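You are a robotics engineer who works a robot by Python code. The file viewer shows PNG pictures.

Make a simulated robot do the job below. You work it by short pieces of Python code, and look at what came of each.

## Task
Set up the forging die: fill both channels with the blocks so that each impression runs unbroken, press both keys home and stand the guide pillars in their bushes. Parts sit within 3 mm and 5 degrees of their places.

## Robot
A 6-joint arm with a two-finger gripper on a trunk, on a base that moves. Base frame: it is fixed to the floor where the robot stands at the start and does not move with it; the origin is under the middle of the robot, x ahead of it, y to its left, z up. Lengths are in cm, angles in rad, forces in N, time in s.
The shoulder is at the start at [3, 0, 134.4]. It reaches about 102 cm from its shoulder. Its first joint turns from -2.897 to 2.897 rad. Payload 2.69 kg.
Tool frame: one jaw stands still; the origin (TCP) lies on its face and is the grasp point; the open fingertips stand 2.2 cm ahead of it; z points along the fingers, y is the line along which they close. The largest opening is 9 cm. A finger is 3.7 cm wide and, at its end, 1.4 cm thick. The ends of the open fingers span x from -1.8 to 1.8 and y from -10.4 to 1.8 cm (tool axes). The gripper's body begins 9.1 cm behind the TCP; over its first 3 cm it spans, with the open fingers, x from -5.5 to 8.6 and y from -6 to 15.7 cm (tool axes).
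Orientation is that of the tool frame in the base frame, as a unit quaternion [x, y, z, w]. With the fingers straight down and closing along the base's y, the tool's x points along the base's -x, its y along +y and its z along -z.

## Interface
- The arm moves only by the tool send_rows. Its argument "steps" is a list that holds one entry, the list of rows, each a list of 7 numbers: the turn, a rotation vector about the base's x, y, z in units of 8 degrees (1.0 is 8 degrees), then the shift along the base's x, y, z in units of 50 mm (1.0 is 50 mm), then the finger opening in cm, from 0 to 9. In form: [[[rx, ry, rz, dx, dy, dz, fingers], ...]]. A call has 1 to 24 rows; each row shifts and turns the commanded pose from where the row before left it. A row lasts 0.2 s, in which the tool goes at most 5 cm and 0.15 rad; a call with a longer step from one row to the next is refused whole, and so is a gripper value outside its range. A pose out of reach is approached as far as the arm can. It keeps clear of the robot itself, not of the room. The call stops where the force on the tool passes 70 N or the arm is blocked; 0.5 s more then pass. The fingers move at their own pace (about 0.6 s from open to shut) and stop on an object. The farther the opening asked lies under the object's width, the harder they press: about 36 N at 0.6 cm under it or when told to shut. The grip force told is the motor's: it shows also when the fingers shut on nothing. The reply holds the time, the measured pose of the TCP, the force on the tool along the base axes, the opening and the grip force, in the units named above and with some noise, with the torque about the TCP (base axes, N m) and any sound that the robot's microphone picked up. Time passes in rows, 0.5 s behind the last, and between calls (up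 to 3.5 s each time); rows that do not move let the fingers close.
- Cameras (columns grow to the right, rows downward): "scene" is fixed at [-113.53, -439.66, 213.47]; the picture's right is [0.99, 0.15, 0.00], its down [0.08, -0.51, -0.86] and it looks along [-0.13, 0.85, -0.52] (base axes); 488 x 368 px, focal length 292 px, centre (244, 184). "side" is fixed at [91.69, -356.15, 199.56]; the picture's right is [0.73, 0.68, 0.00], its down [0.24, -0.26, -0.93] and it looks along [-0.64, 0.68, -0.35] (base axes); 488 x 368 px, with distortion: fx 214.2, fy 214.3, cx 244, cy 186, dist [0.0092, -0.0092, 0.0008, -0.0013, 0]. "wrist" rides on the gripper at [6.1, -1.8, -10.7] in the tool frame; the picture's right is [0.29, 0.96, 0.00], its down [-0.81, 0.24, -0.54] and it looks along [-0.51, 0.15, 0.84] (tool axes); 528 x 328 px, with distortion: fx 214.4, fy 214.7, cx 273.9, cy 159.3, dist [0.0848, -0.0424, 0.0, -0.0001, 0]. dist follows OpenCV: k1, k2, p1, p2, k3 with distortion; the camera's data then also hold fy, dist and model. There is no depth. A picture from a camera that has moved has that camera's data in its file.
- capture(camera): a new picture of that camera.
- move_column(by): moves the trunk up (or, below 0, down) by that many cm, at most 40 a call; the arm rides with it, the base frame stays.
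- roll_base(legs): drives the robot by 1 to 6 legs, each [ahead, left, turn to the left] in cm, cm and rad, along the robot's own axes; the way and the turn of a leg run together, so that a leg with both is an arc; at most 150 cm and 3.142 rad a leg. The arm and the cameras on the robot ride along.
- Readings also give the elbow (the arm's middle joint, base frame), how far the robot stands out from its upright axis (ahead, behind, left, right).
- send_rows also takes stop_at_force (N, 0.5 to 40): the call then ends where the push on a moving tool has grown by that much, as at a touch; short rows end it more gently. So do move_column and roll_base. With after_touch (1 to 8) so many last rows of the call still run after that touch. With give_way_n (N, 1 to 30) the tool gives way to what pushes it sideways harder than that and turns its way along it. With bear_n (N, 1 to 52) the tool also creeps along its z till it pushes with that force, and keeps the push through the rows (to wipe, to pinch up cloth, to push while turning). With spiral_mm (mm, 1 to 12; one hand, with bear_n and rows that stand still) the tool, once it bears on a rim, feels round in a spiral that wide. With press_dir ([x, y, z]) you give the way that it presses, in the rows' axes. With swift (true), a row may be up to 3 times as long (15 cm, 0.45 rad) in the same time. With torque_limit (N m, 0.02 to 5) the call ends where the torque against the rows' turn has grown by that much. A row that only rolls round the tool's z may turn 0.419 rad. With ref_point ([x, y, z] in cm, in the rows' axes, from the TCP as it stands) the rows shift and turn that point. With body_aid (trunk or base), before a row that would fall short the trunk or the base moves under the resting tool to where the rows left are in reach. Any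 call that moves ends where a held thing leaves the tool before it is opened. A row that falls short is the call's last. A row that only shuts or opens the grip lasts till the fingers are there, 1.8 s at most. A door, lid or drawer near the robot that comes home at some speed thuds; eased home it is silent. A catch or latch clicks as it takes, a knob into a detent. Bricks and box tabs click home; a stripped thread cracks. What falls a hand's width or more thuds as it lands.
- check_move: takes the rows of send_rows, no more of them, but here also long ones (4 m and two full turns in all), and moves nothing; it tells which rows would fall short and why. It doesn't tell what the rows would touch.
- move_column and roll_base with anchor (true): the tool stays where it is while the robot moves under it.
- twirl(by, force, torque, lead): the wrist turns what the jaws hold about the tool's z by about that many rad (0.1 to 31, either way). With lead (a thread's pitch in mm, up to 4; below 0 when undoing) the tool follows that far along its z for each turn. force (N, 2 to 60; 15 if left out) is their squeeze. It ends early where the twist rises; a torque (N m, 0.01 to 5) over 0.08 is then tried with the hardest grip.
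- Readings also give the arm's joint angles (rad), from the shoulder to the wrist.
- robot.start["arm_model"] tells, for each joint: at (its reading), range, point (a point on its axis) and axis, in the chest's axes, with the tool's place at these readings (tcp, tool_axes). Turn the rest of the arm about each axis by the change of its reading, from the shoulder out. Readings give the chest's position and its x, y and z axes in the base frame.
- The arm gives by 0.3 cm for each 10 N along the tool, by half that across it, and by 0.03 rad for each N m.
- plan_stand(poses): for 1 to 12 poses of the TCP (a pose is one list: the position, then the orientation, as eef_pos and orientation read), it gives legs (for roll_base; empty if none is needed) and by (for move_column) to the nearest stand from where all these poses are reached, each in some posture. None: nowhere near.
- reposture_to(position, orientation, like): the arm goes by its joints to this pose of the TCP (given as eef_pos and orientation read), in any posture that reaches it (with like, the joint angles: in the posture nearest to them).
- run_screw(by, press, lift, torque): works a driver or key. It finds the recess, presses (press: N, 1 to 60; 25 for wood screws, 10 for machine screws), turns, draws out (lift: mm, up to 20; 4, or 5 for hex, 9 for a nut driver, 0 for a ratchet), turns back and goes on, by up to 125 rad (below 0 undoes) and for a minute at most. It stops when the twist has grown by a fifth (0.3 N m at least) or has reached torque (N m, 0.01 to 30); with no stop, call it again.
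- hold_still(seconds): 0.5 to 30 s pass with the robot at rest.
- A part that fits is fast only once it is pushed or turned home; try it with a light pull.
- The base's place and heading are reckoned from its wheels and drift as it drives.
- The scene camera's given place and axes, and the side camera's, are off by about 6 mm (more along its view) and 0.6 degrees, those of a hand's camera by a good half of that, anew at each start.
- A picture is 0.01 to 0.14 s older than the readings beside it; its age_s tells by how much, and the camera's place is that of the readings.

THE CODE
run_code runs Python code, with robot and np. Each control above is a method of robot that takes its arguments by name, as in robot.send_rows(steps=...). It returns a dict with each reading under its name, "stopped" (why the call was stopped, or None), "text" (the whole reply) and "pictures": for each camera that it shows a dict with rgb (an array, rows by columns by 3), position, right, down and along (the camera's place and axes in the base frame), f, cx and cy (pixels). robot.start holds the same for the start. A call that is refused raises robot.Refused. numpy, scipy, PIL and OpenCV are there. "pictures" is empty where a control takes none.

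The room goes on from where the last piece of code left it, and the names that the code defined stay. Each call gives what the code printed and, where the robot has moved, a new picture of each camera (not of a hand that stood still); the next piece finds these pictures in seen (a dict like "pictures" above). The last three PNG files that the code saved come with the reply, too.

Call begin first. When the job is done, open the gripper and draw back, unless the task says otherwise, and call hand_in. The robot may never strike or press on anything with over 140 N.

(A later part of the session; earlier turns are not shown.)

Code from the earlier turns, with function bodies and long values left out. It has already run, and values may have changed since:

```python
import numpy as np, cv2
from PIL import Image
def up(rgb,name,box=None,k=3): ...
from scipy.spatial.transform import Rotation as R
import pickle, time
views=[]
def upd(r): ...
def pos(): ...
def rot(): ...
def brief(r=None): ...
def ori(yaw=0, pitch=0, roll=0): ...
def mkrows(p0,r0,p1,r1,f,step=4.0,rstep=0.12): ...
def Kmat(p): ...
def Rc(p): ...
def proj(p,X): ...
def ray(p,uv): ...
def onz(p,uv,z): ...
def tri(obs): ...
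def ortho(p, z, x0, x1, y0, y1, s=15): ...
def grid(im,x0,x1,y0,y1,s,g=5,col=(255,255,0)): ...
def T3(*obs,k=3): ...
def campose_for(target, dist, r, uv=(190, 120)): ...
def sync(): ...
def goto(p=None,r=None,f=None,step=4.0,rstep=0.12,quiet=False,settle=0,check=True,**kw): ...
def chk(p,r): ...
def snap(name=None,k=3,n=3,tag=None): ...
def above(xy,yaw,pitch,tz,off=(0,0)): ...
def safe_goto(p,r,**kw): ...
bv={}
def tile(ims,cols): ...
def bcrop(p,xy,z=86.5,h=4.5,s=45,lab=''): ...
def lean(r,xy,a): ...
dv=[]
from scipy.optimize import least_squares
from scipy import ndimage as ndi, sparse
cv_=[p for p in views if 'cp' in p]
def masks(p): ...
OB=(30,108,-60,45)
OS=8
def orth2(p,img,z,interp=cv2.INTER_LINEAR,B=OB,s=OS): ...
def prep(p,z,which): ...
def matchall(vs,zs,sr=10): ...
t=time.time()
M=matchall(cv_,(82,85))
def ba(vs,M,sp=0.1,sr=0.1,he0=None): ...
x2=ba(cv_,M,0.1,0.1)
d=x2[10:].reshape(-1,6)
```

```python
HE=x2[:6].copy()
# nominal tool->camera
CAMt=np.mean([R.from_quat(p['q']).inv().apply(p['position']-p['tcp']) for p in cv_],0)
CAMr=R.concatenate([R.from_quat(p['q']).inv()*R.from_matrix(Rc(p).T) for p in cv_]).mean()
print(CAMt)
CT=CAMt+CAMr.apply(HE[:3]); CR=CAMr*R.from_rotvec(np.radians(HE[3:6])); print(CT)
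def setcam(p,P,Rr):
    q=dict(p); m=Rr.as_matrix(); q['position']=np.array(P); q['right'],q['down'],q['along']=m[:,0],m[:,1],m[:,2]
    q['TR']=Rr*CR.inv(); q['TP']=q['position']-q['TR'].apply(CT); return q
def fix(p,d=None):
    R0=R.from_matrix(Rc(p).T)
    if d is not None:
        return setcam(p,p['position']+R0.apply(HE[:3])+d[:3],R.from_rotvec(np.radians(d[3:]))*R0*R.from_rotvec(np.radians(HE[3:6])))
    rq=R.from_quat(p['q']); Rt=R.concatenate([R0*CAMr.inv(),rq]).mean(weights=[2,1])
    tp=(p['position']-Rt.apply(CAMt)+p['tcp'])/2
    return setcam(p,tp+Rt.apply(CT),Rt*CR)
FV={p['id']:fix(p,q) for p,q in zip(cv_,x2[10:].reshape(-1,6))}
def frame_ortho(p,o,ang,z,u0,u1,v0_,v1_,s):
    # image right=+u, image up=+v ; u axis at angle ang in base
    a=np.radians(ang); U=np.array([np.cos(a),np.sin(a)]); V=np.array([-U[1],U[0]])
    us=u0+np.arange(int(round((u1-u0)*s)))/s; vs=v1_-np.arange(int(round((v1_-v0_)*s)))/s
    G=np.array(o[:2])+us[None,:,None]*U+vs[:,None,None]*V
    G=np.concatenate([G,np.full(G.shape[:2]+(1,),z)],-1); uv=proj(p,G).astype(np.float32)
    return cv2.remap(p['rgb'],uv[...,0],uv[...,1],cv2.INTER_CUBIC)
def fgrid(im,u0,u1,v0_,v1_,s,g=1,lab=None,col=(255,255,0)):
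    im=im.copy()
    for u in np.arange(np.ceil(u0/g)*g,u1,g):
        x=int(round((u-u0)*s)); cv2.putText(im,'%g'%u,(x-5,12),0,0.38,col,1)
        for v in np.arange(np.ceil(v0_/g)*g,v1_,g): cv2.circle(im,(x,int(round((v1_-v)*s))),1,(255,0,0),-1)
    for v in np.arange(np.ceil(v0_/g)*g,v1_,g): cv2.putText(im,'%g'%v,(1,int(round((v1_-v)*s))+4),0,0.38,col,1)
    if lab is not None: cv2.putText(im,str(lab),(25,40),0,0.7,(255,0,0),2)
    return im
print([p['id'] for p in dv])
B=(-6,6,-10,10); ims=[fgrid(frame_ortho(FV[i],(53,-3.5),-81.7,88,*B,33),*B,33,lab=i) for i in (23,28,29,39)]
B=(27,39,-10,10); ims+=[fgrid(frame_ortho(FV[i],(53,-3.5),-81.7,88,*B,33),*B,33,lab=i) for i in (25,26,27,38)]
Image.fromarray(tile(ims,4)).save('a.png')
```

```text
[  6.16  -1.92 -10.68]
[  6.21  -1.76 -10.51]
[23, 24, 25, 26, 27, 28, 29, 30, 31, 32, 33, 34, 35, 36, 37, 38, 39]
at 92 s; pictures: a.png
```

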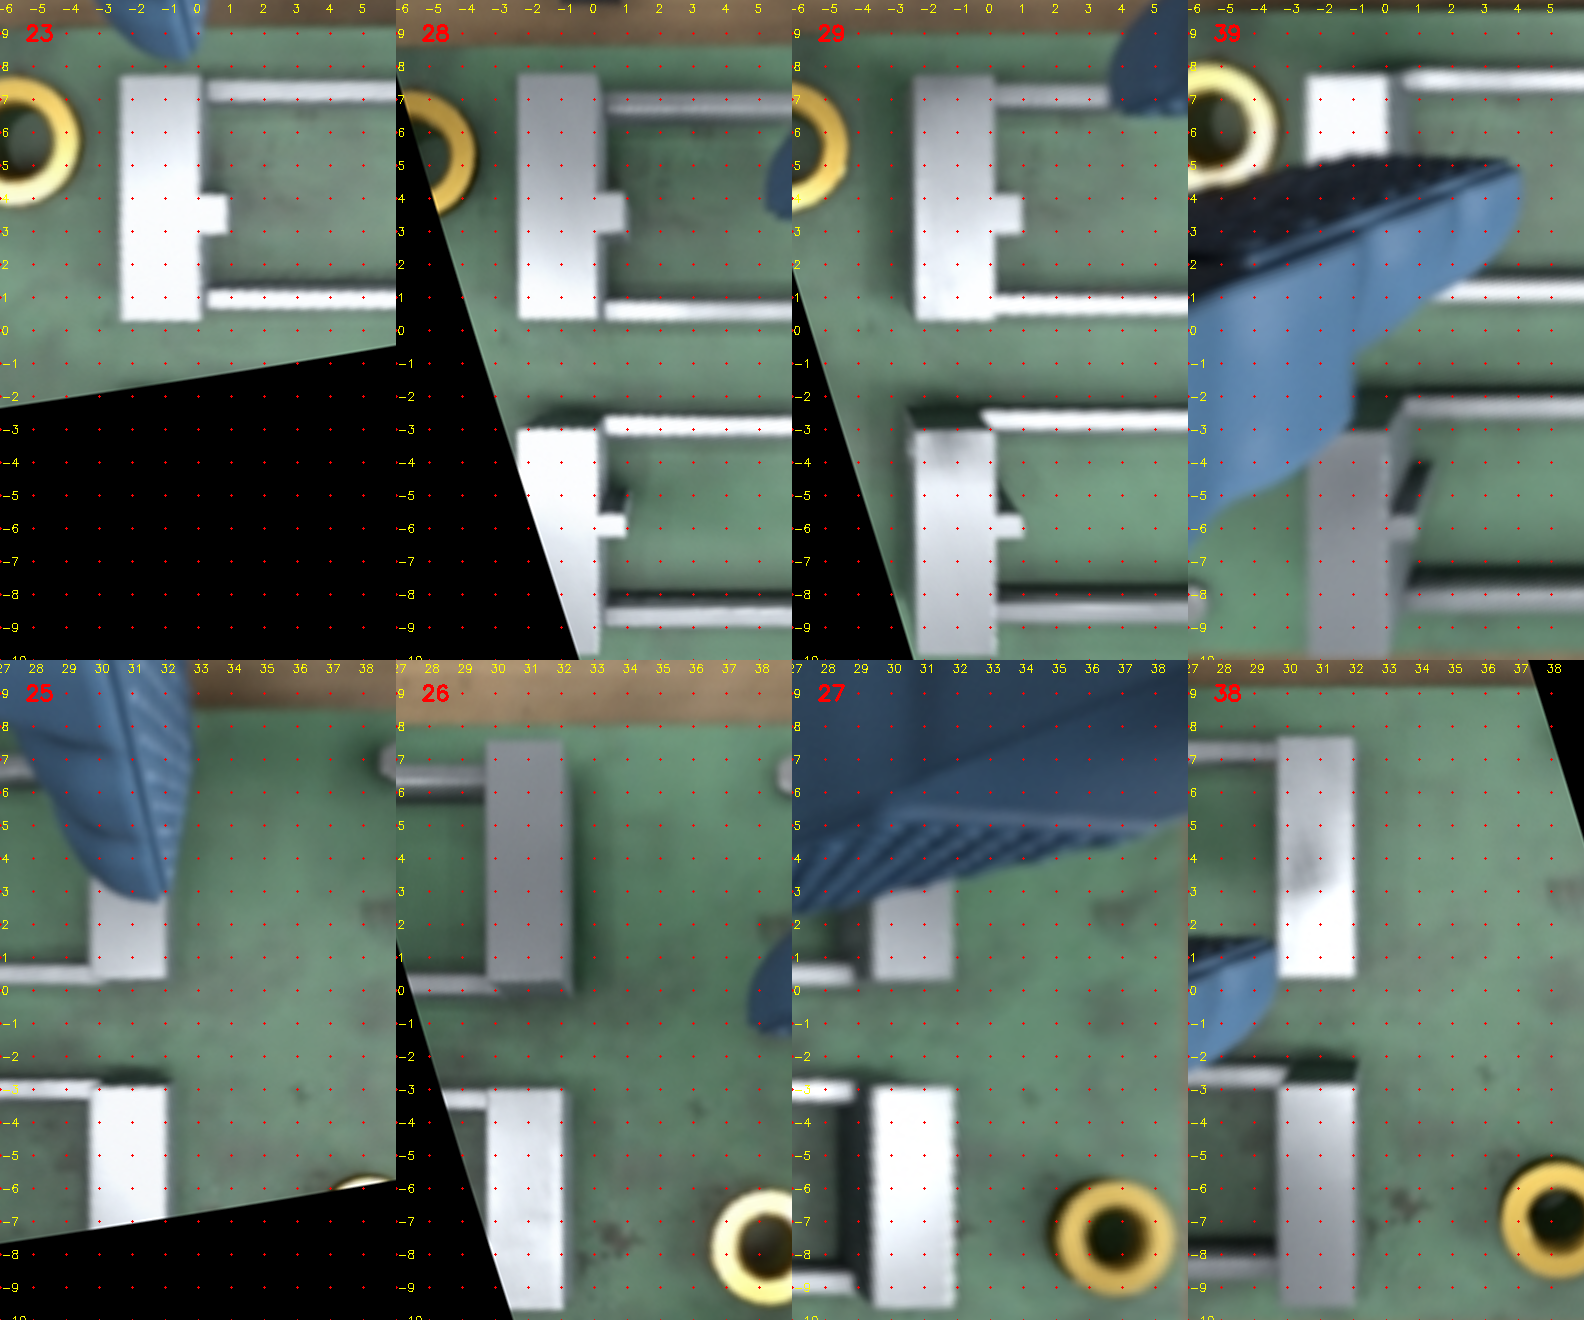

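```python
def fmask(p):
    if 'fm' in p: return p['fm']
    m=np.zeros((328,528),np.uint8)
    cv2.fillPoly(m,[np.array([(282,115),(294,117),(308,135),(317,168),(335,175),(342,205),(388,312),(376,330),(258,330),(262,190),(268,145)])],1)
    w=p.get('w',9)
    if w>8.5: poly=[(-2,88),(22,70),(38,57),(62,57),(86,72),(100,125),(95,184),(78,186),(72,232),(104,250),(112,330),(-2,330)]
    else:
        tx=np.interp(w,[0.5,5,7,9],[270,192,152,100]); ty=np.interp(w,[0.5,5,7,9],[106,77,67,57])
        poly=[(-2,np.interp(w,[0.5,5,7,9],[205,170,145,88])),(tx-75,ty+18),(tx-45,ty),(tx-15,ty),(tx+2,ty+22),(tx,ty+70),(tx-20,ty+116),(tx-50,ty+135),(115,280),(112,330),(-2,330)]
    cv2.fillPoly(m,[np.array(poly).astype(np.int32)],1)
    m=cv2.dilate(m,np.ones((3,3))); p['fm']=m; return m
def samp(img,uv):
    return np.stack([ndi.map_coordinates(img[...,c],[uv[...,1],uv[...,0]],order=3,mode='nearest',prefilter=False) for c in range(img.shape[2])],-1)
def spl(p):
    if 'spl' not in p: p['spl']=np.stack([ndi.spline_filter(p['rgb'][...,c].astype(np.float32),3,output=np.float32) for c in range(3)],-1)
    return p['spl']
def seg(a,b,sp=0.25,m=0.15):
    a=np.array(a,float);b=np.array(b,float); return a,b
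def find_edges(p,X,Tn,rng,thr=4,usemask=True,maxd=45):
    uv=proj(p,X); uv2=proj(p,X+0.05*Tn); t=uv2-uv; t/=np.linalg.norm(t,axis=1,keepdims=True)+1e-9; n=np.c_[-t[:,1],t[:,0]]
    ok=(uv[:,0]>3)&(uv[:,0]<524)&(uv[:,1]>3)&(uv[:,1]<324)&(np.linalg.norm(X-p['position'],axis=1)<maxd)
    if usemask:
        ii=np.clip(uv.round().astype(int),0,[527,327]); ok&=fmask(p)[ii[:,1],ii[:,0]]==0
    idx=np.where(ok)[0]
    if len(idx)==0: return idx,np.zeros((0,2)),np.zeros((0,2)),np.zeros(0)
    s_=np.arange(-rng-.75,rng+.76,.25)
    I=sum(samp(spl(p),uv[idx,None]+s_[None,:,None]*n[idx,None]+k*t[idx,None]) for k in(-.7,0,.7))/3
    g=np.linalg.norm(I[:,4:]-I[:,:-4],axis=-1)/1.732; sg=s_[2:-2]
    pk=(g[:,1:-1]>=g[:,:-2])&(g[:,1:-1]>g[:,2:]); sc=np.where(pk,g[:,1:-1]*np.exp(-.5*(sg[1:-1]/(rng*0.7))**2),0)
    j=sc.argmax(1)+1; a=np.arange(len(idx)); gm=g[a,j]
    off=sg[j]+.25*.5*(g[a,j-1]-g[a,j+1])/np.minimum(g[a,j-1]+g[a,j+1]-2*gm,-1e-6)
    k=(sc.max(1)>0)&(gm>thr)
    return idx[k],(uv[idx]+off[:,None]*n[idx])[k],n[idx][k],gm[k]
def edgefit(model,x0,free,vs,rngs=(4,2.5,1.5,1.5),prior=None,verbose=True,**kw):
    # model(dict)-> X,T ; x0 dict
    x=dict(x0)
    for rng in rngs:
        X,Tn=model(x); obs=[(p,)+find_edges(p,X,Tn,rng,**kw) for p in vs]; obs=[o for o in obs if len(o[1])]
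        def f(v):
            y=dict(x); y.update(zip(free,v)); X,_=model(y)
            e=np.concatenate([((proj(p,X[i])-uv)*n).sum(1)*np.minimum(1,g/12) for p,i,uv,n,g in obs])
            pr=[(y[k]-x0[k])/(prior or {}).get(k,3.0)*0.3 for k in free]
            return np.r_[e,pr]
        s=least_squares(f,[x[k] for k in free],loss='cauchy',f_scale=max(0.35,rng/4)); x.update(zip(free,map(float,s.x)))
    x['_med']=float(np.median(abs(s.fun))); x['_n']=len(s.fun)
    if verbose: print({k:round(x[k],2) for k in list(free)+['_med','_n']})
    return x
def segs(L):
    X=[];T=[]
    for a,b,n,m in L:
        a=np.array(a,float);b=np.array(b,float); l=np.linalg.norm(b-a)+1e-9; t=(b-a)/l; m=min(m,l*0.4)
        s_=np.linspace(m,l-m,n) if n>1 else np.array([l/2]); X.append(a+s_[:,None]*t); T.append(np.tile(t,(n,1)))
    return np.concatenate(X),np.concatenate(T)
def circ(c,r,n):
    a=np.arange(n)*2*np.pi/n; return np.array(c)+r*np.c_[np.cos(a),np.sin(a),0*a],np.c_[-np.sin(a),np.cos(a),0*a]
def place(X,T,x):
    r=R.from_euler('z',x['a'],degrees=True); return r.apply(X)+[x['x'],x['y'],0],r.apply(T)
def rect(u0,u1,v0,v1,z,nu,nv,m=0.25):
    return [((u0,v0,z),(u1,v0,z),nu,m),((u1,v0,z),(u1,v1,z),nv,m),((u1,v1,z),(u0,v1,z),nu,m),((u0,v1,z),(u0,v0,z),nv,m)]
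def die_model(x):
    L=[]; z=x['zs']
    for c in 'AB':
        vc=x['v'+c]; h=x['h'+c]; tv=vc+x['t'+c]; tw=x['tw'+c]/2; tl=x['tl']
        L+=rect(x['L'],x['L']+x['th'],vc-h,vc+h,z,5,14)
        L+=[((-x['th'],vc-h,z),(0,vc-h,z),5,.25),((-x['th'],vc+h,z),(0,vc+h,z),5,.25),((-x['th'],vc-h,z),(-x['th'],vc+h,z),14,.25),((0,vc-h,z),(0,tv-tw,z),7,.25),((0,vc+h,z),(0,tv+tw,z),7,.25)]
        L+=[((0,tv-tw,z),(tl,tv-tw,z),3,.25),((0,tv+tw,z),(tl,tv+tw,z),3,.25),((tl,tv-tw,z),(tl,tv+tw,z),3,.25)]
        for sg in(-1,1):
            for hh in (x['i'+c],x['o'+c]): L.append(((2,vc+sg*hh,x['zr']),(x['L']-2,vc+sg*hh,x['zr']),20,0))
    X,T=segs(L)
    for b in '12':
        c,t=circ((x['bu'+b],x['bv'+b],x['zb']),x['rb'],20); X=np.r_[X,c];T=np.r_[T,t]
    return place(X,T,x)
d0=dict(x=53.02,y=-3.6,a=-81.7,zs=88.2,L=29.5,th=2.4,tl=0.8,zr=86.3,vA=4.05,hA=3.7,tA=-0.5,twA=1.15,iA=3.1,oA=3.7,vB=-6.3,hB=3.35,tB=0.4,twB=.7,iB=2.75,oB=3.35,bu1=-5.6,bv1=5.6,bu2=38.6,bv2=-8.2,zb=85.6,rb=2.1)
def overlay(p,X,box=None,k=3,col=(255,0,0)):
    im=cv2.resize(p['rgb'],None,fx=k,fy=k,interpolation=cv2.INTER_CUBIC)
    for u in (proj(p,X)+.5)*k-.5:
        if abs(u).max()<5000: cv2.circle(im,(int(round(u[0])),int(round(u[1]))),1,col,-1)
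    if box is not None: im=im[box[1]*k:box[3]*k,box[0]*k:box[2]*k]
    return im
DV=[FV[p['id']] for p in dv]
D=edgefit(die_model,d0,[k for k in d0 if k!='vA'],DV,maxd=32)
Image.fromarray(overlay(FV[29],die_model(D)[0])).save('a.png')
Image.fromarray(overlay(FV[38],die_model(D)[0])).save('b.png')
```

```text
{'x': 52.96, 'y': -3.54, 'a': -81.61, 'zs': 87.66, 'L': 29.58, 'th': 2.42, 'tl': 0.87, 'zr': 85.99, 'hA': 3.7, 'tA': -0.5, 'twA': 1.22, 'iA': 3.15, 'oA': 3.76, 'vB': -6.37, 'hB': 3.39, 'tB': 0.37, 'twB': 0.72, 'iB': 2.86, 'oB': 3.47, 'bu1': -5.92, 'bv1': 5.72, 'bu2': 38.65, 'bv2': -8.19, 'zb': 85.67, 'rb': 1.9, '_med': 0.22, '_n': 2395}
at 92 s; pictures: a.png, b.png
```

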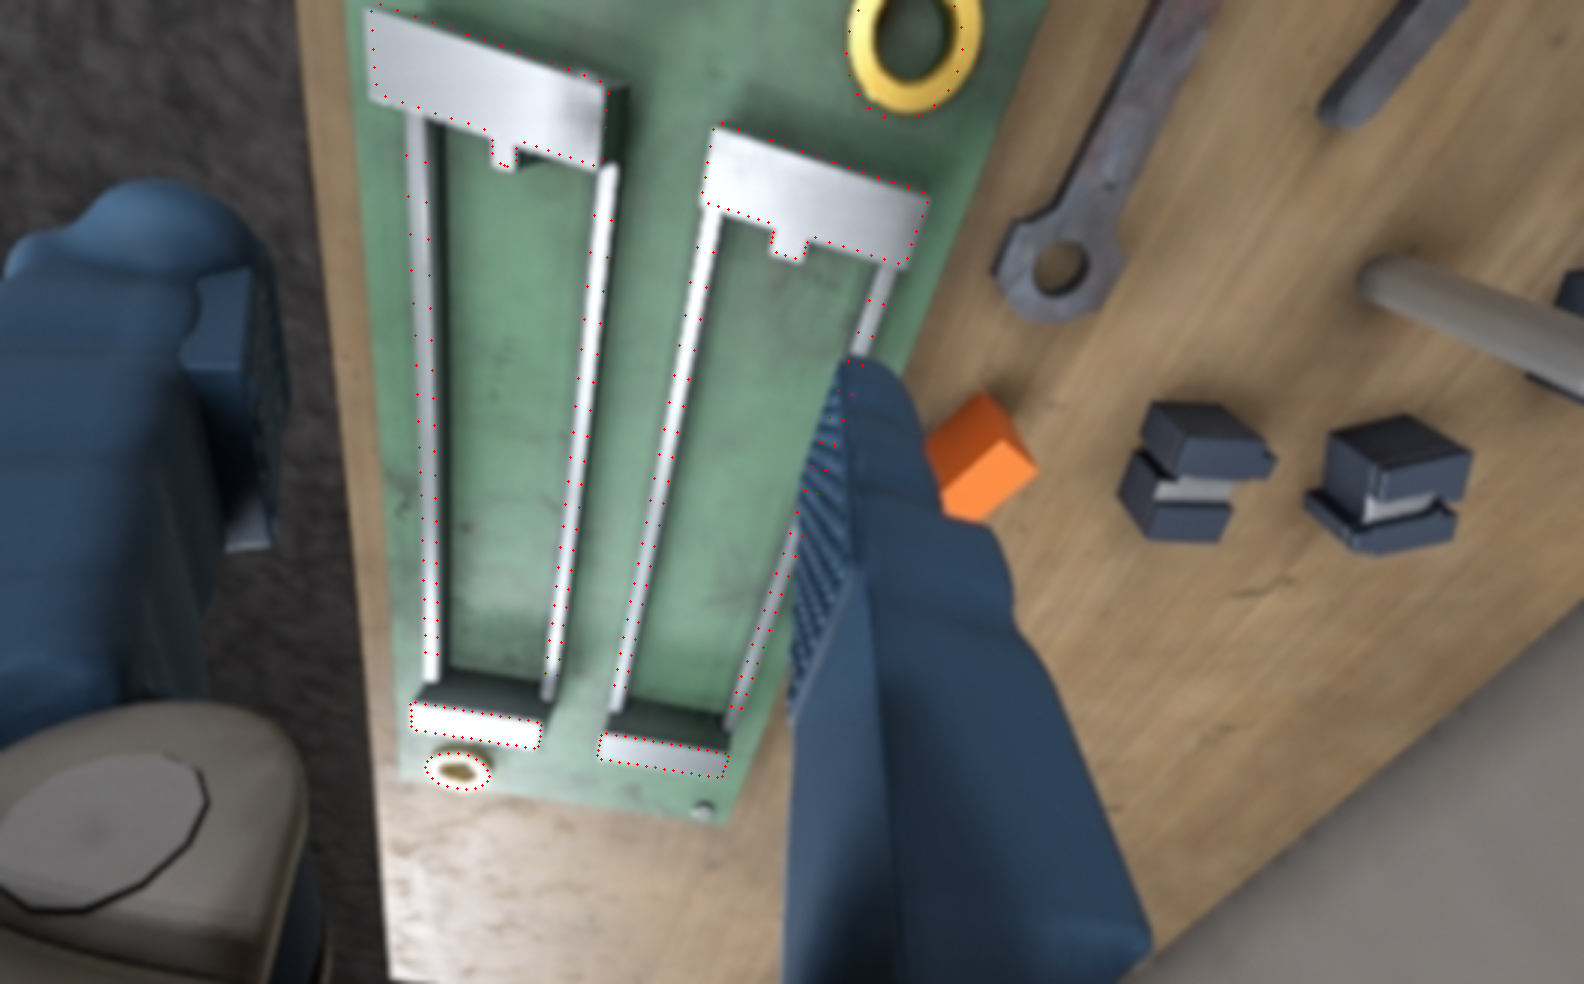

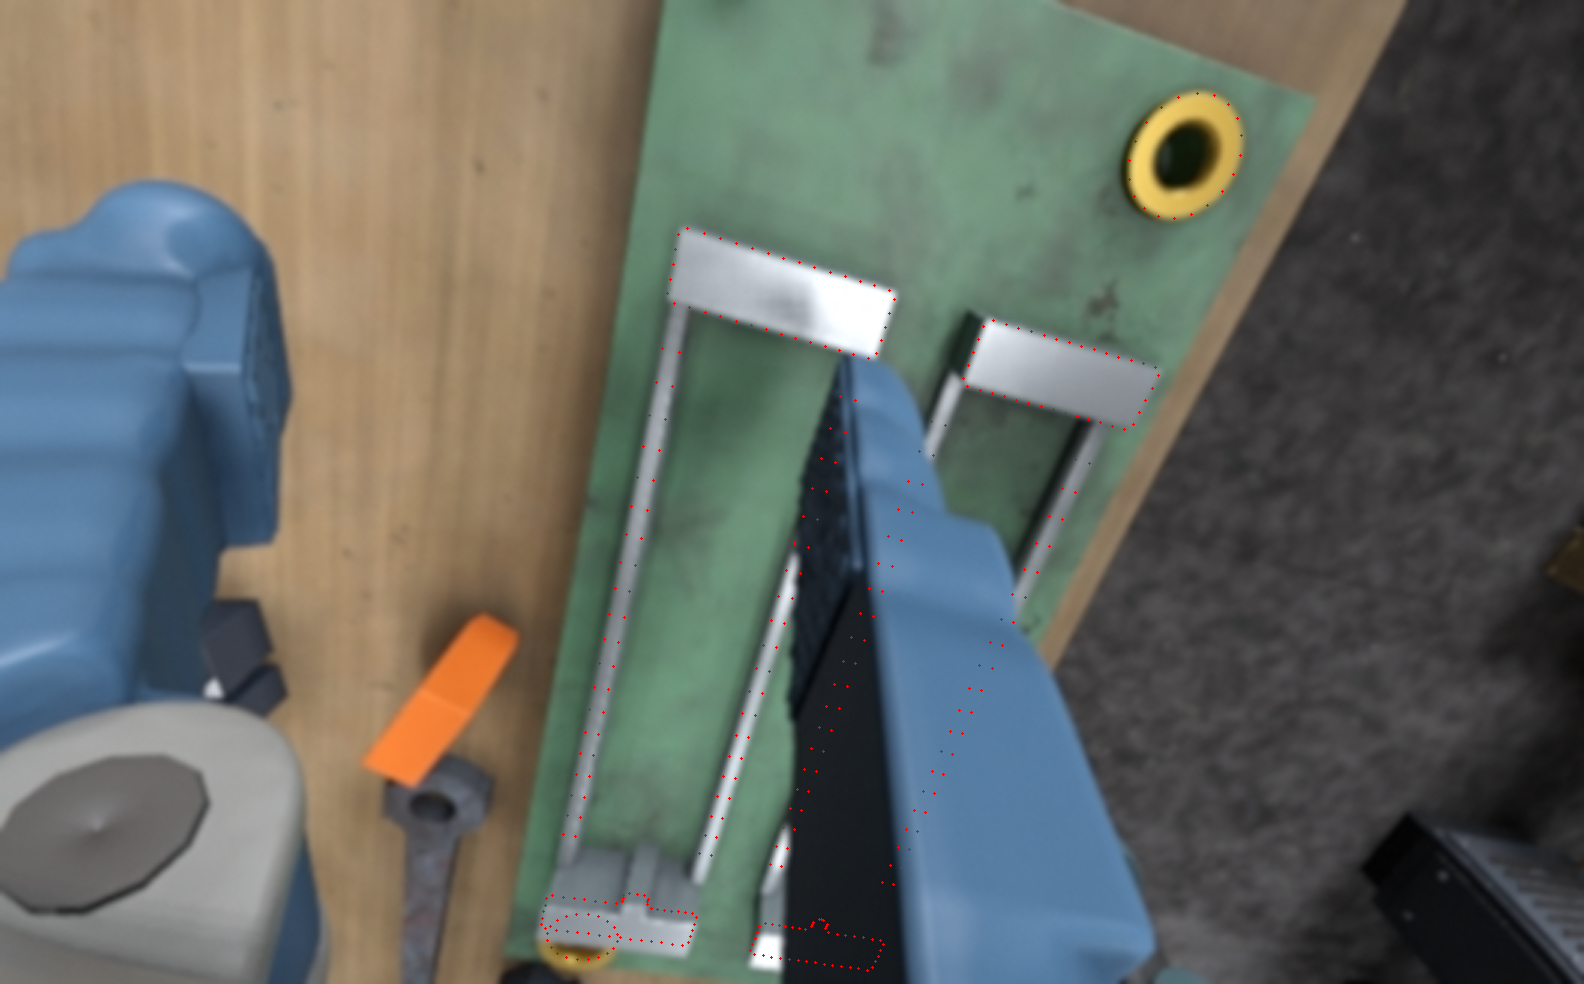

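```python
def die_model(x,parts='serb'):
    L=[]; z=x['zs']
    for c in 'AB':
        vc=x['v'+c]; h=x['h'+c]; tv=vc+x['t'+c]; tw=x['tw'+c]/2; tl=x['tl']
        if 'e' in parts: L+=rect(x['L'+c],x['L'+c]+x['the'],vc-h,vc+h,x['ze'],5,14)
        if 's' in parts:
            L+=[((-x['th'],vc-h,z),(0,vc-h,z),5,.25),((-x['th'],vc+h,z),(0,vc+h,z),5,.25),((-x['th'],vc-h,z),(-x['th'],vc+h,z),14,.25),((0,vc-h,z),(0,tv-tw,z),7,.25),((0,vc+h,z),(0,tv+tw,z),7,.25)]
            L+=[((0,tv-tw,z),(tl,tv-tw,z),3,.25),((0,tv+tw,z),(tl,tv+tw,z),3,.25),((tl,tv-tw,z),(tl,tv+tw,z),3,.25)]
        if 'r' in parts:
          for sg in(-1,1):
            for hh in (x['i'+c],x['o'+c]): L.append(((1,vc+sg*hh,x['zr']),(28.5,vc+sg*hh,x['zr']),24,0))
    X,T=segs(L)
    if 'b' in parts:
      for b in '12':
        c,t=circ((x['bu'+b],x['bv'+b],x['zb']),x['rb'+b],24); X=np.r_[X,c];T=np.r_[T,t]
    return place(X,T,x)
d0={k:v for k,v in D.items() if k[0]!='_' and k not in('L','rb')}
d0.update(LA=29.6,LB=29.6,ze=87.6,zs=88.3,the=2.4,rb1=2.1,rb2=1.9,y=-3.6)
D=edgefit(die_model,d0,[k for k in d0 if k!='vA'],DV+[FV[6],FV[7]],maxd=32)
ims=[]
for b,ids in (('1',(23,29,6,39)),('2',(26,38,30,27))):
    c=place(np.array([[D['bu'+b],D['bv'+b],0]]),np.zeros((1,3)),D)[0][0]; print('bush',b,c)
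    B=(-3,3,-3,3); ims+=[fgrid(frame_ortho(FV[i],c,D['a'],D['zb'],*B,60),*B,60,lab=i) for i in ids]
Image.fromarray(tile(ims,4)).save('a.png')
```

```text
{'x': 52.98, 'y': -3.61, 'a': -81.63, 'zs': 88.19, 'th': 2.42, 'tl': 0.83, 'zr': 85.99, 'hA': 3.69, 'tA': -0.49, 'twA': 1.2, 'iA': 3.15, 'oA': 3.76, 'vB': -6.37, 'hB': 3.41, 'tB': 0.53, 'twB': 0.72, 'iB': 2.85, 'oB': 3.47, 'bu1': -6.01, 'bv1': 5.75, 'bu2': 38.59, 'bv2': -8.2, 'zb': 85.61, 'LA': 29.51, 'LB': 29.52, 'ze': 87.64, 'the': 2.4, 'rb1': 1.83, 'rb2': 1.9, '_med': 0.2, '_n': 2898}
bush 1 [57.79  3.17  0.  ]
bush 2 [ 50.48 -42.98   0.  ]
at 92 s; pictures: a.png
```

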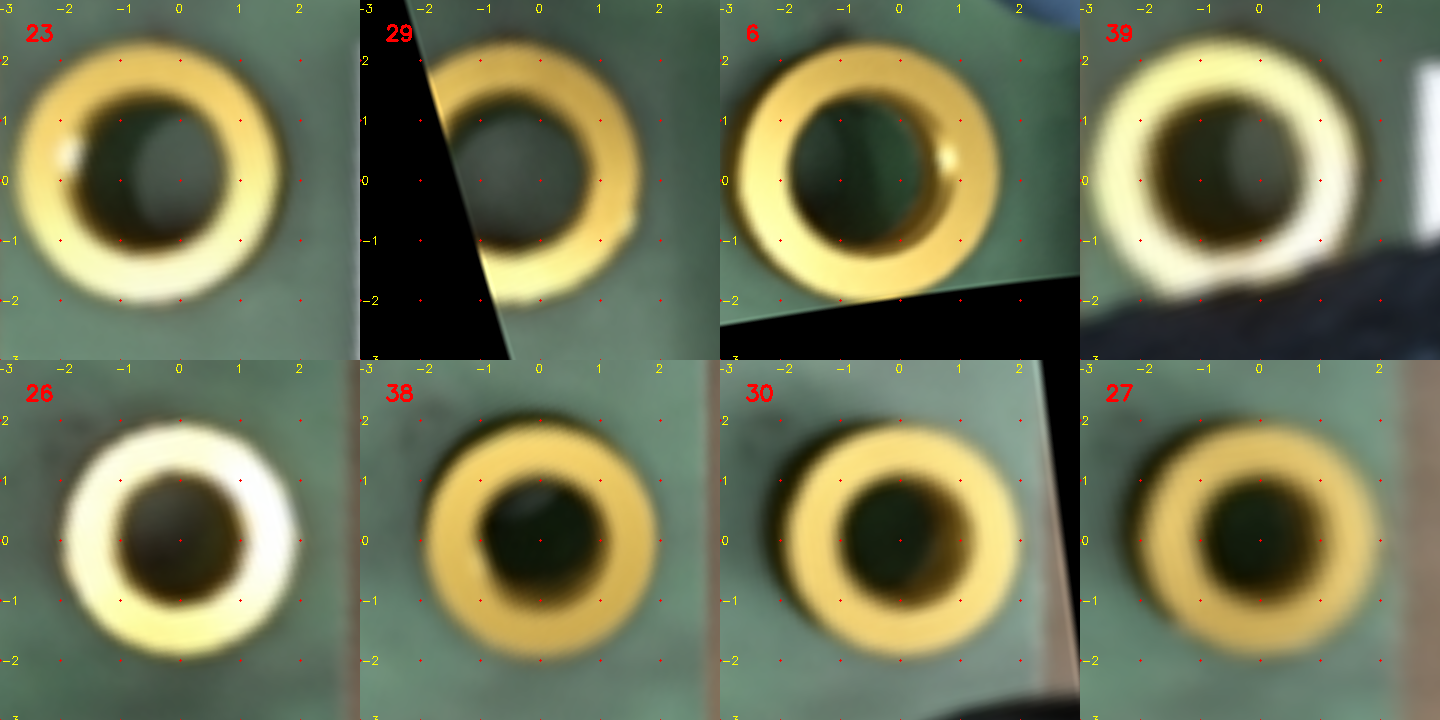

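```python
d0={k:v for k,v in D.items() if k[0]!='_'}; d0.update(bu1=-6.55,bv1=5.87,rb1=2.2)
D=edgefit(die_model,d0,[k for k in d0 if k!='vA'],DV+[FV[6],FV[7]],maxd=32,rngs=(2.5,1.5,1.5))
ini={1:(41.35,35.65,-35,2.8,5.5),2:(47.1,18,161,3.05,5.0),3:(48.3,27,117,3.15,5.6),4:(51.65,38.7,46,2.75,5.0),5:(58,14.5,-128,2.75,5.6),6:(57.6,29.8,14,3.45,5.6),7:(61.6,40.35,108,3.5,5.05),8:(72.75,39.8,-161,2.85,5),9:(81.1,40.55,-67,3.6,5.6),10:(90,43.2,-105,2.95,5),11:(95.4,34.25,109,3.6,5.1),12:(85.1,26.5,156,3.6,5.6),13:(90.3,18.9,-94,3,5.6),14:(91.6,7.45,35,3.6,5),15:(88.5,-2.6,-137,3.35,5),16:(78.9,-6.25,21,3.35,5.5)}
def rect_model(x):
    return place(*segs(rect(-x['l']/2,x['l']/2,-x['w']/2,x['w']/2,x['z'],10,16)),x)
BL={}
AV=list(FV.values())
def nearviews(xy,n=6,vs=None):
    vs=vs or AV; out=[]
    for p in vs:
        uv=proj(p,[xy[0],xy[1],86.5])
        if 15<uv[0]<513 and 15<uv[1]<313 and not fmask(p)[int(uv[1]),int(uv[0])]: out.append((np.linalg.norm(p['position']-[xy[0],xy[1],86.5]),p['id']))
    ids=[i for d,i in sorted(out)[:n]]
    return [p for i in ids for p in vs if p['id']==i]
for k,(x,y,a,l,w) in ini.items():
    b=dict(x=x,y=y,a=a,l=l,w=w,z=86.5); p=FV[bv[k][0]['id']]
    b=edgefit(rect_model,b,['x','y','a','l','w'],[p],rngs=(4,2,1.5),verbose=False)
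    vs=nearviews((x,y),6)
    print(k,[v['id'] for v in vs],end=' '); BL[k]=edgefit(rect_model,b,['x','y','a','l','w','z'],vs,rngs=(3,2,1.5,1.2))
B=(-3.2,3.2,-3.6,3.6)
Image.fromarray(tile([fgrid(frame_ortho(FV[bv[k][0]['id']],(b['x'],b['y']),b['a'],b['z'],*B,55),*B,55,lab=k) for k,b in BL.items()],4)).save('a.png')
```

```text
{'x': 52.98, 'y': -3.61, 'a': -81.63, 'zs': 88.19, 'th': 2.42, 'tl': 0.83, 'zr': 85.99, 'hA': 3.69, 'tA': -0.49, 'twA': 1.2, 'iA': 3.15, 'oA': 3.76, 'vB': -6.37, 'hB': 3.41, 'tB': 0.53, 'twB': 0.72, 'iB': 2.85, 'oB': 3.47, 'bu1': -6.55, 'bv1': 5.86, 'bu2': 38.58, 'bv2': -8.19, 'zb': 85.64, 'LA': 29.51, 'LB': 29.52, 'ze': 87.64, 'the': 2.4, 'rb1': 2.15, 'rb2': 1.9, '_med': 0.2, '_n': 2922}
1 [9, 8, 7] {'x': 41.18, 'y': 35.86, 'a': -35.69, 'l': 2.83, 'w': 5.63, 'z': 86.03, '_med': 0.21, '_n': 90}
2 [7, 8, 36] {'x': 46.91, 'y': 18.22, 'a': 162.62, 'l': 2.92, 'w': 4.98, 'z': 86.64, '_med': 0.08, '_n': 75}
3 [8, 7, 9] {'x': 48.12, 'y': 27.06, 'a': 117.77, 'l': 3.24, 'w': 5.77, 'z': 85.88, '_med': 0.24, '_n': 133}
4 [10, 11, 9, 8, 7] {'x': 51.45, 'y': 38.81, 'a': 45.02, 'l': 2.79, 'w': 5.17, 'z': 85.98, '_med': 0.24, '_n': 189}
5 [6, 7, 23, 39, 37] {'x': 57.75, 'y': 14.57, 'a': -128.11, 'l': 2.77, 'w': 5.79, 'z': 85.89, '_med': 0.22, '_n': 211}
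6 [11, 8, 10, 6, 9, 15] {'x': 57.41, 'y': 29.9, 'a': 13.92, 'l': 3.59, 'w': 5.79, 'z': 85.91, '_med': 0.2, '_n': 214}
7 [12, 11, 10, 9, 6, 7] {'x': 61.44, 'y': 40.55, 'a': 109.54, 'l': 3.57, 'w': 5.24, 'z': 85.94, '_med': 0.23, '_n': 258}
8 [13, 14, 12, 21, 15, 20] {'x': 72.51, 'y': 39.94, 'a': -161.97, 'l': 2.94, 'w': 5.17, 'z': 85.93, '_med': 0.32, '_n': 205}
9 [14, 13, 21, 20, 12, 22] {'x': 80.9, 'y': 40.66, 'a': -66.87, 'l': 3.69, 'w': 5.74, 'z': 85.95, '_med': 0.22, '_n': 267}
10 [14, 21, 20, 13, 15, 22] {'x': 90.01, 'y': 43.1, 'a': -104.57, 'l': 2.98, 'w': 5.2, 'z': 85.94, '_med': 0.13, '_n': 207}
11 [20, 14, 15, 16, 13, 17] {'x': 95.31, 'y': 33.97, 'a': 108.96, 'l': 3.76, 'w': 5.26, 'z': 85.9, '_med': 0.14, '_n': 227}
12 [15, 14, 13, 11, 18, 19] {'x': 84.94, 'y': 26.31, 'a': 156.98, 'l': 3.81, 'w': 5.84, 'z': 85.86, '_med': 0.2, '_n': 209}
13 [16, 22, 19] {'x': 90.17, 'y': 18.89, 'a': -93.16, 'l': 3.07, 'w': 5.86, 'z': 85.84, '_med': 0.13, '_n': 135}
14 [17, 18, 22, 34] {'x': 91.49, 'y': 7.1, 'a': 35.57, 'l': 3.71, 'w': 4.78, 'z': 85.84, '_med': 0.12, '_n': 114}
15 [18, 19, 23, 29, 32, 36] {'x': 88.27, 'y': -2.63, 'a': -138.14, 'l': 3.63, 'w': 5.19, 'z': 85.86, '_med': 0.12, '_n': 242}
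16 [19, 39, 23, 28, 32, 36] {'x': 78.85, 'y': -6.14, 'a': 21.51, 'l': 3.51, 'w': 5.78, 'z': 85.85, '_med': 0.13, '_n': 250}
at 92 s; pictures: a.png
```

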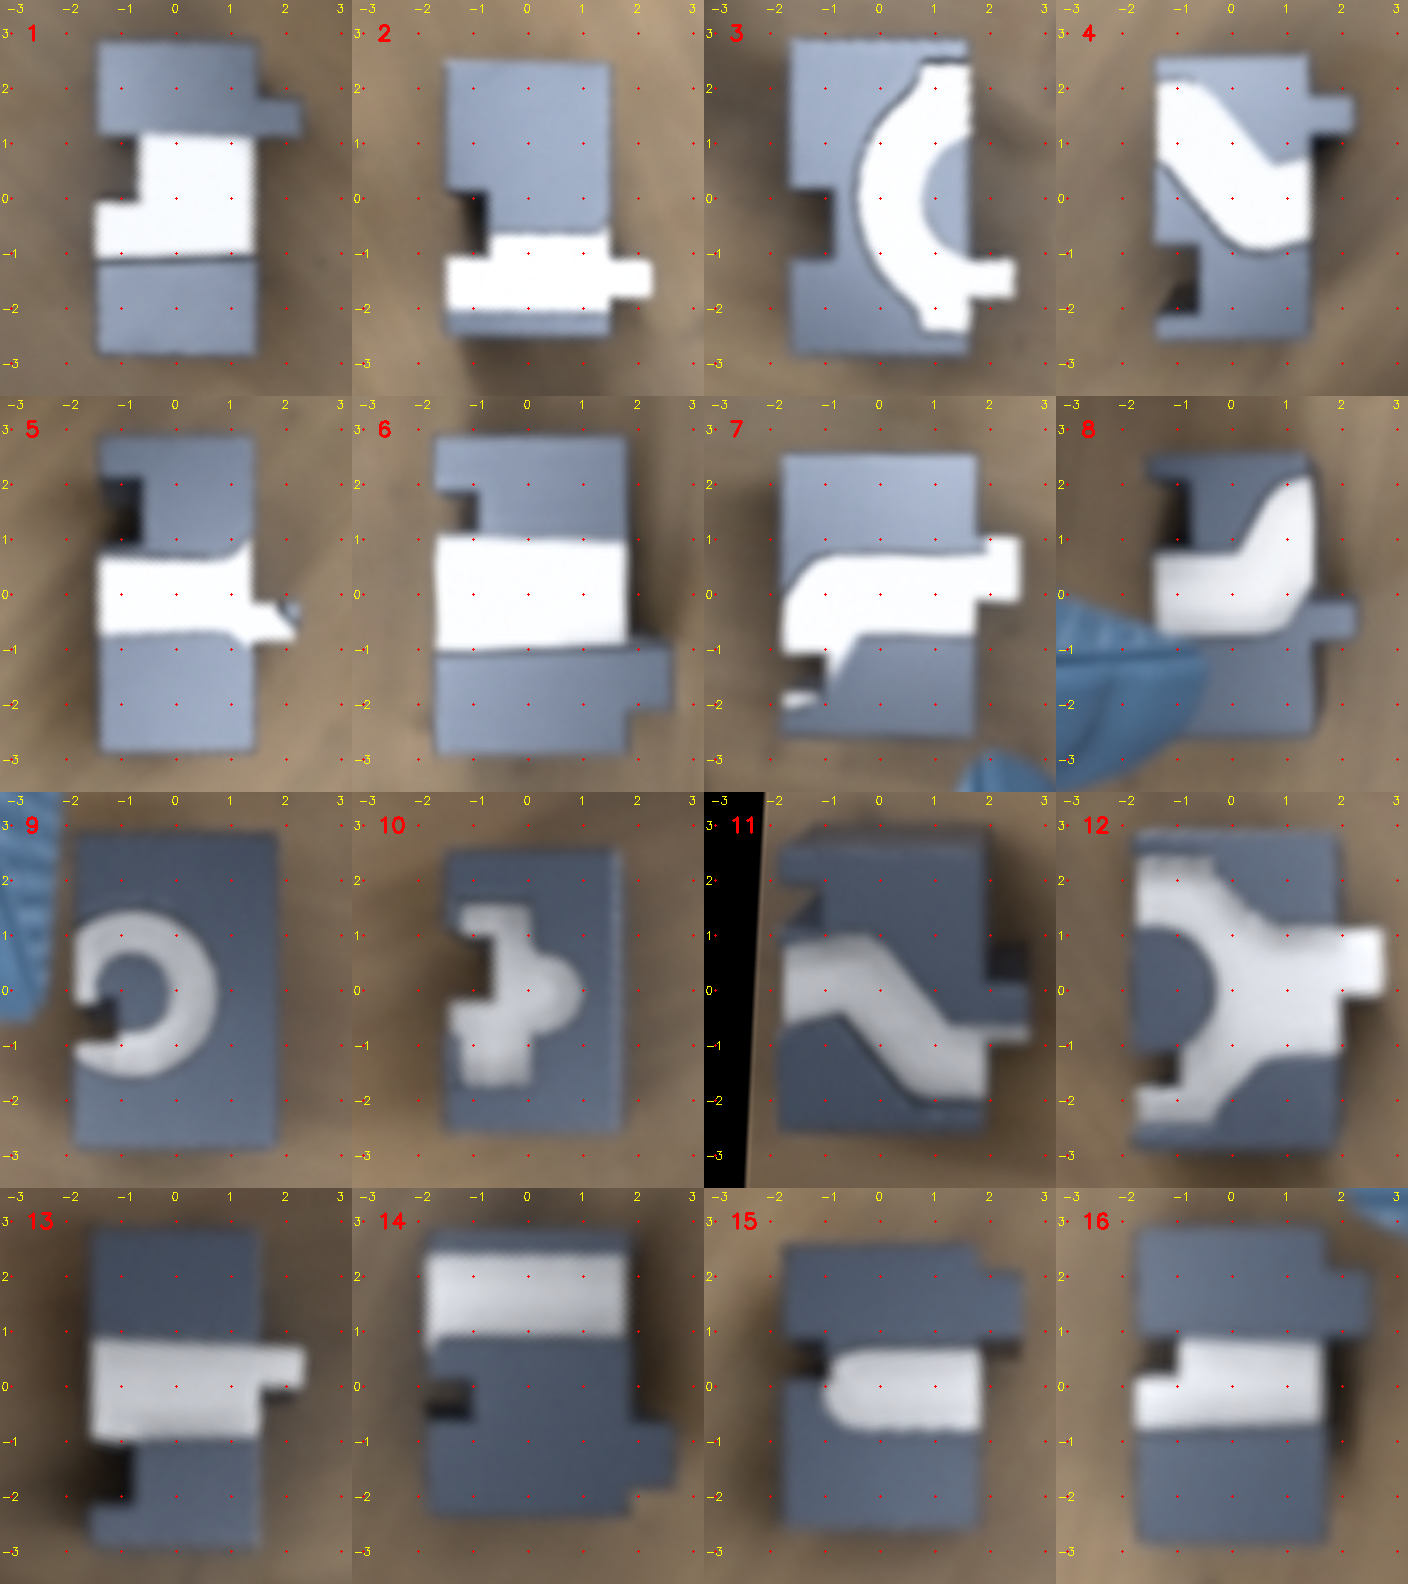

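```python
SEQ={'A':[3,12,1,6,13,16,5,9],'B':[15,8,14,4,11,2,7,10]}
N,W_=0.7,1.2
JT={'A':[(-.5,W_),(-1.5,N),(.5,W_),(1.5,N),(-1.5,W_),(.5,N),(1.5,W_),(-.5,N),None],'B':[(.5,N),(1.5,W_),(-.5,N),(-1.5,W_),(1.5,N),(-.5,W_),(-1.5,N),(.5,W_),None]}
def blk_segs(x,parts='sgt',z=0.):
    l=x['l']/2;w=x['w']/2; g0=x['gv']-x['gw']/2;g1=x['gv']+x['gw']/2; gd=x['gd']; L=[]
    def S(a,b,m=0.2):
        n=x.setdefault('_cnt',{}).setdefault((parts,len(L)),max(2,int(np.hypot(a[0]-b[0],a[1]-b[1])/0.22)))
        L.append(((a[0],a[1],z),(b[0],b[1],z),n,m))
    if 's' in parts: S((-l,-w),(l,-w)); S((-l,w),(l,w))
    if 'g' in parts: S((-l,-w),(-l,g0)); S((-l,g1),(-l,w)); S((-l,g0),(-l+gd,g0)); S((-l,g1),(-l+gd,g1)); S((-l+gd,g0),(-l+gd,g1))
    if 't' in parts:
        if x['tw']>0:
            t0=x['tv']-x['tw']/2;t1=x['tv']+x['tw']/2; tl=x['tl']
            S((l,-w),(l,t0));S((l,t1),(l,w));S((l,t0),(l+tl,t0));S((l,t1),(l+tl,t1));S((l+tl,t0),(l+tl,t1))
        else: S((l,-w),(l,w))
    return segs(L)
def blk_model(x): return place(*blk_segs(x,z=x['z']),x)
for c in 'AB':
    for i,k in enumerate(SEQ[c]):
        b={q:v for q,v in BL[k].items() if q[0]!='_'}; g=JT[c][i]; t=JT[c][i+1] or (0,0)
        if k==2: b['l']*=1.035
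        if k==14: b['x']-=0.12; b['y']+=0.18
        b.update(z=85.9,w=5.8 if c=='A' else 5.2,gv=g[0],gw=g[1]+.1,gd=.8,tv=t[0],tw=t[1],tl=.8,c=c,i=i)
        p=FV[bv[k][0]['id']]
        print(k,end=' ')
        BL[k]=edgefit(blk_model,b,['x','y','a','l','w','gv','gw','gd']+(['tv','tw','tl'] if t[1] else []),[p],rngs=(2.5,1.5,1.2))
# keys and pillars, rough
ims=[]
for xy,ids in (((69.5,-9.5),(23,28,29,39,32,37,38,34)),((97,22),(16,19,15,17))):
    for i in ids:
        p=FV[i]; uv=proj(p,[xy[0],xy[1],85]).astype(int); u,v=np.clip(uv,50,[478,278])
        im=cv2.resize(p['rgb'][v-50:v+50,u-50:u+50],None,fx=4,fy=4,interpolation=cv2.INTER_CUBIC); cv2.putText(im,'%d %d %d'%(i,u-50,v-50),(5,20),0,.6,(255,255,0),2); ims.append(im)
Image.fromarray(tile(ims,4)).save('a.png')
```

```text
3 Traceback (most recent call last):
  File "code21", line 27, in <module>
    BL[k]=edgefit(blk_model,b,['x','y','a','l','w','gv','gw','gd']+(['tv','tw','tl'] if t[1] else []),[p],rngs=(2.5,1.5,1.2))
          ~~~~~~~^^^^^^^^^^^^^^^^^^^^^^^^^^^^^^^^^^^^^^^^^^^^^^^^^^^^^^^^^^^^^^^^^^^^^^^^^^^^^^^^^^^^^^^^^^^^^^^^^^^^^^^^^^^^
  File "code18", line 45, in edgefit
    s=least_squares(f,[x[k] for k in free],loss='cauchy',f_scale=max(0.35,rng/4)); x.update(zip(free,map(float,s.x)))
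  File "code18", line 42, in f
    e=np.concatenate([((proj(p,X[i])-uv)*n).sum(1)*np.minimum(1,g/12) for p,i,uv,n,g in obs])
                               ~^^^
IndexError: index 62 is out of bounds for axis 0 with size 62
at 92 s; pictures: none, as the robot has not moved
```

```python
for c in 'AB':
    for i,k in enumerate(SEQ[c]):
        b={q:v for q,v in BL[k].items() if q[0]!='_'}; g=JT[c][i]; t=JT[c][i+1] or (0,0)
        if k==2: b['l']*=1.035
        if k==14: b['x']-=0.12; b['y']+=0.18
        b.update(z=85.9,w=5.8 if c=='A' else 5.2,gv=g[0],gw=g[1]+.1,gd=.8,tv=t[0],tw=t[1],tl=.8,c=c,i=i,_cnt={})
        p=FV[bv[k][0]['id']]
        print(k,end=' ')
        BL[k]=edgefit(blk_model,b,['x','y','a','l','w','gv','gw','gd']+(['tv','tw','tl'] if t[1] else []),[p],rngs=(2.5,1.5,1.2))
ims=[]
for xy,ids in (((69.5,-9.5),(23,28,29,39,32,37,38,34)),((97,22),(16,19,15,17))):
    for i in ids:
        p=FV[i]; uv=proj(p,[xy[0],xy[1],85]).astype(int); u,v=np.clip(uv,50,[478,278])
        im=cv2.resize(p['rgb'][v-50:v+50,u-50:u+50],None,fx=4,fy=4,interpolation=cv2.INTER_CUBIC); cv2.putText(im,'%d %d %d'%(i,u-50,v-50),(5,20),0,.6,(255,255,0),2); ims.append(im)
Image.fromarray(tile(ims,4)).save('a.png')
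```

```text
3 Traceback (most recent call last):
  File "code22", line 10, in <module>
    BL[k]=edgefit(blk_model,b,['x','y','a','l','w','gv','gw','gd']+(['tv','tw','tl'] if t[1] else []),[p],rngs=(2.5,1.5,1.2))
          ~~~~~~~^^^^^^^^^^^^^^^^^^^^^^^^^^^^^^^^^^^^^^^^^^^^^^^^^^^^^^^^^^^^^^^^^^^^^^^^^^^^^^^^^^^^^^^^^^^^^^^^^^^^^^^^^^^^
  File "code18", line 45, in edgefit
    s=least_squares(f,[x[k] for k in free],loss='cauchy',f_scale=max(0.35,rng/4)); x.update(zip(free,map(float,s.x)))
  File "code18", line 42, in f
    e=np.concatenate([((proj(p,X[i])-uv)*n).sum(1)*np.minimum(1,g/12) for p,i,uv,n,g in obs])
                               ~^^^
IndexError: index 62 is out of bounds for axis 0 with size 62
at 92 s; pictures: none, as the robot has not moved
```

```python
def edgefit(model,x0,free,vs,rngs=(4,2.5,1.5,1.5),prior=None,verbose=True,**kw):
    x=dict(x0)
    for rng in rngs:
        X,Tn=model(x); obs=[(p,)+find_edges(p,X,Tn,rng,**kw) for p in vs]; obs=[o for o in obs if len(o[1])]
        base=np.array([x[k] for k in free],float)
        def f(v):
            y=dict(x); y.update(zip(free,base+v)); X,_=model(y)
            e=np.concatenate([((proj(p,X[i])-uv)*n).sum(1)*np.minimum(1,g/12) for p,i,uv,n,g in obs])
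            pr=[(y[k]-x0[k])/(prior or {}).get(k,3.0)*0.3 for k in free]
            return np.r_[e,pr]
        s=least_squares(f,np.zeros(len(free)),loss='cauchy',f_scale=max(0.35,rng/4)); x.update(zip(free,map(float,base+s.x)))
    x['_med']=float(np.median(abs(s.fun))); x['_n']=len(s.fun)
    if verbose: print({k:round(x[k],2) for k in list(free)+['_med','_n']})
    return x
def blk_segs(x,parts='sgt',z=0.):
    l=x['l']/2;w=x['w']/2; g0=x['gv']-x['gw']/2;g1=x['gv']+x['gw']/2; gd=x['gd']; L=[]
    def S(a,b,m=0.2):
        n=x['_cnt'].setdefault((parts,len(L)),max(2,int(np.hypot(a[0]-b[0],a[1]-b[1])/0.22)))
        L.append(((a[0],a[1],z),(b[0],b[1],z),n,m))
    if 's' in parts: S((-l,-w),(l,-w)); S((-l,w),(l,w))
    if 'g' in parts: S((-l,-w),(-l,g0)); S((-l,g1),(-l,w)); S((-l,g0),(-l+gd,g0)); S((-l,g1),(-l+gd,g1)); S((-l+gd,g0),(-l+gd,g1))
    if 't' in parts:
        if x['i']<7:
            t0=x['tv']-x['tw']/2;t1=x['tv']+x['tw']/2; tl=x['tl']
            S((l,-w),(l,t0));S((l,t1),(l,w));S((l,t0),(l+tl,t0));S((l,t1),(l+tl,t1));S((l+tl,t0),(l+tl,t1))
        else: S((l,-w),(l,w))
    return segs(L)
for c in 'AB':
    for i,k in enumerate(SEQ[c]):
        b={q:v for q,v in BL[k].items() if q[0]!='_'}; g=JT[c][i]; t=JT[c][i+1] or (0,0)
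        if k==2: b['l']*=1.035
        if k==14: b['x']-=0.12; b['y']+=0.18
        b.update(z=85.9,w=5.8 if c=='A' else 5.2,gv=g[0],gw=g[1]+.1,gd=.8,tv=t[0],tw=t[1],tl=.8,c=c,i=i,_cnt={})
        p=FV[bv[k][0]['id']]
        print(k,end=' ')
        BL[k]=edgefit(blk_model,b,['x','y','a','l','w','gv','gw','gd']+(['tv','tw','tl'] if t[1] else []),[p],rngs=(2.5,1.5,1.2),prior={q:0.5 for q in('gv','gw','gd','tv','tw','tl')})
ims=[]
for xy,ids in (((69.5,-9.5),(23,28,29,39,32,37,38,34)),((97,22),(16,19,15,17))):
    for i in ids:
        p=FV[i]; uv=proj(p,[xy[0],xy[1],85]).astype(int); u,v=np.clip(uv,50,[478,278])
        im=cv2.resize(p['rgb'][v-50:v+50,u-50:u+50],None,fx=4,fy=4,interpolation=cv2.INTER_CUBIC); cv2.putText(im,'%d %d %d'%(i,u-50,v-50),(5,20),0,.6,(255,255,0),2); ims.append(im)
Image.fromarray(tile(ims,4)).save('a.png')
```

```text
3 {'x': 48.1, 'y': 27.04, 'a': 117.79, 'l': 3.22, 'w': 5.66, 'gv': -0.5, 'gw': 1.31, 'gd': 0.79, 'tv': -1.49, 'tw': 0.68, 'tl': 0.82, '_med': 0.1, '_n': 100}
12 {'x': 84.85, 'y': 26.31, 'a': 157.13, 'l': 3.6, 'w': 5.8, 'gv': -1.46, 'gw': 0.65, 'gd': 0.77, 'tv': 0.47, 'tw': 1.22, 'tl': 0.87, '_med': 0.09, '_n': 106}
1 {'x': 41.19, 'y': 35.85, 'a': -35.74, 'l': 2.86, 'w': 5.68, 'gv': 0.53, 'gw': 1.22, 'gd': 0.73, 'tv': 1.46, 'tw': 0.64, 'tl': 0.81, '_med': 0.1, '_n': 96}
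6 {'x': 57.46, 'y': 29.9, 'a': 14.07, 'l': 3.45, 'w': 5.75, 'gv': 1.5, 'gw': 0.83, 'gd': 0.77, 'tv': -1.52, 'tw': 1.05, 'tl': 0.9, '_med': 0.1, '_n': 105}
13 {'x': 90.13, 'y': 18.89, 'a': -93.46, 'l': 3.07, 'w': 5.7, 'gv': -1.55, 'gw': 1.15, 'gd': 0.77, 'tv': 0.38, 'tw': 0.74, 'tl': 0.77, '_med': 0.07, '_n': 99}
16 {'x': 78.82, 'y': -6.16, 'a': 21.16, 'l': 3.37, 'w': 5.76, 'gv': 0.55, 'gw': 0.71, 'gd': 0.72, 'tv': 1.53, 'tw': 1.19, 'tl': 0.78, '_med': 0.08, '_n': 102}
5 {'x': 57.75, 'y': 14.58, 'a': -127.96, 'l': 2.77, 'w': 5.67, 'gv': 1.52, 'gw': 1.21, 'gd': 0.78, 'tv': -0.51, 'tw': 0.68, 'tl': 0.69, '_med': 0.09, '_n': 95}
9 {'x': 80.94, 'y': 40.68, 'a': -67.46, 'l': 3.66, 'w': 5.78, 'gv': -0.64, 'gw': 0.71, 'gd': 0.77, '_med': 0.11, '_n': 97}
15 {'x': 88.25, 'y': -2.66, 'a': -137.95, 'l': 3.54, 'w': 5.21, 'gv': 0.48, 'gw': 0.75, 'gd': 0.83, 'tv': 1.49, 'tw': 1.26, 'tl': 0.79, '_med': 0.07, '_n': 99}
8 {'x': 72.49, 'y': 39.91, 'a': -161.75, 'l': 2.86, 'w': 5.06, 'gv': 1.43, 'gw': 1.35, 'gd': 0.65, 'tv': -0.51, 'tw': 0.64, 'tl': 0.75, '_med': 0.07, '_n': 76}
14 {'x': 91.35, 'y': 7.28, 'a': 36.08, 'l': 3.66, 'w': 5.22, 'gv': -0.43, 'gw': 0.77, 'gd': 0.82, 'tv': -1.51, 'tw': 1.21, 'tl': 0.87, '_med': 0.12, '_n': 98}
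4 {'x': 51.44, 'y': 38.83, 'a': 44.96, 'l': 2.77, 'w': 5.11, 'gv': -1.5, 'gw': 1.3, 'gd': 0.78, 'tv': 1.5, 'tw': 0.68, 'tl': 0.8, '_med': 0.09, '_n': 92}
11 {'x': 95.3, 'y': 33.97, 'a': 109.3, 'l': 3.78, 'w': 5.26, 'gv': 1.49, 'gw': 0.74, 'gd': 0.85, 'tv': -0.43, 'tw': 1.09, 'tl': 0.79, '_med': 0.12, '_n': 93}
2 {'x': 46.91, 'y': 18.18, 'a': 162.57, 'l': 3.04, 'w': 5.18, 'gv': -0.49, 'gw': 1.25, 'gd': 0.76, 'tv': -1.51, 'tw': 0.72, 'tl': 0.81, '_med': 0.07, '_n': 94}
7 {'x': 61.45, 'y': 40.51, 'a': 109.23, 'l': 3.5, 'w': 5.06, 'gv': -1.44, 'gw': 0.7, 'gd': 0.8, 'tv': 0.47, 'tw': 1.18, 'tl': 0.82, '_med': 0.09, '_n': 99}
10 {'x': 90.02, 'y': 43.1, 'a': -104.58, 'l': 2.98, 'w': 5.23, 'gv': 0.4, 'gw': 1.2, 'gd': 0.85, '_med': 0.07, '_n': 82}
at 92 s; pictures: a.png
```

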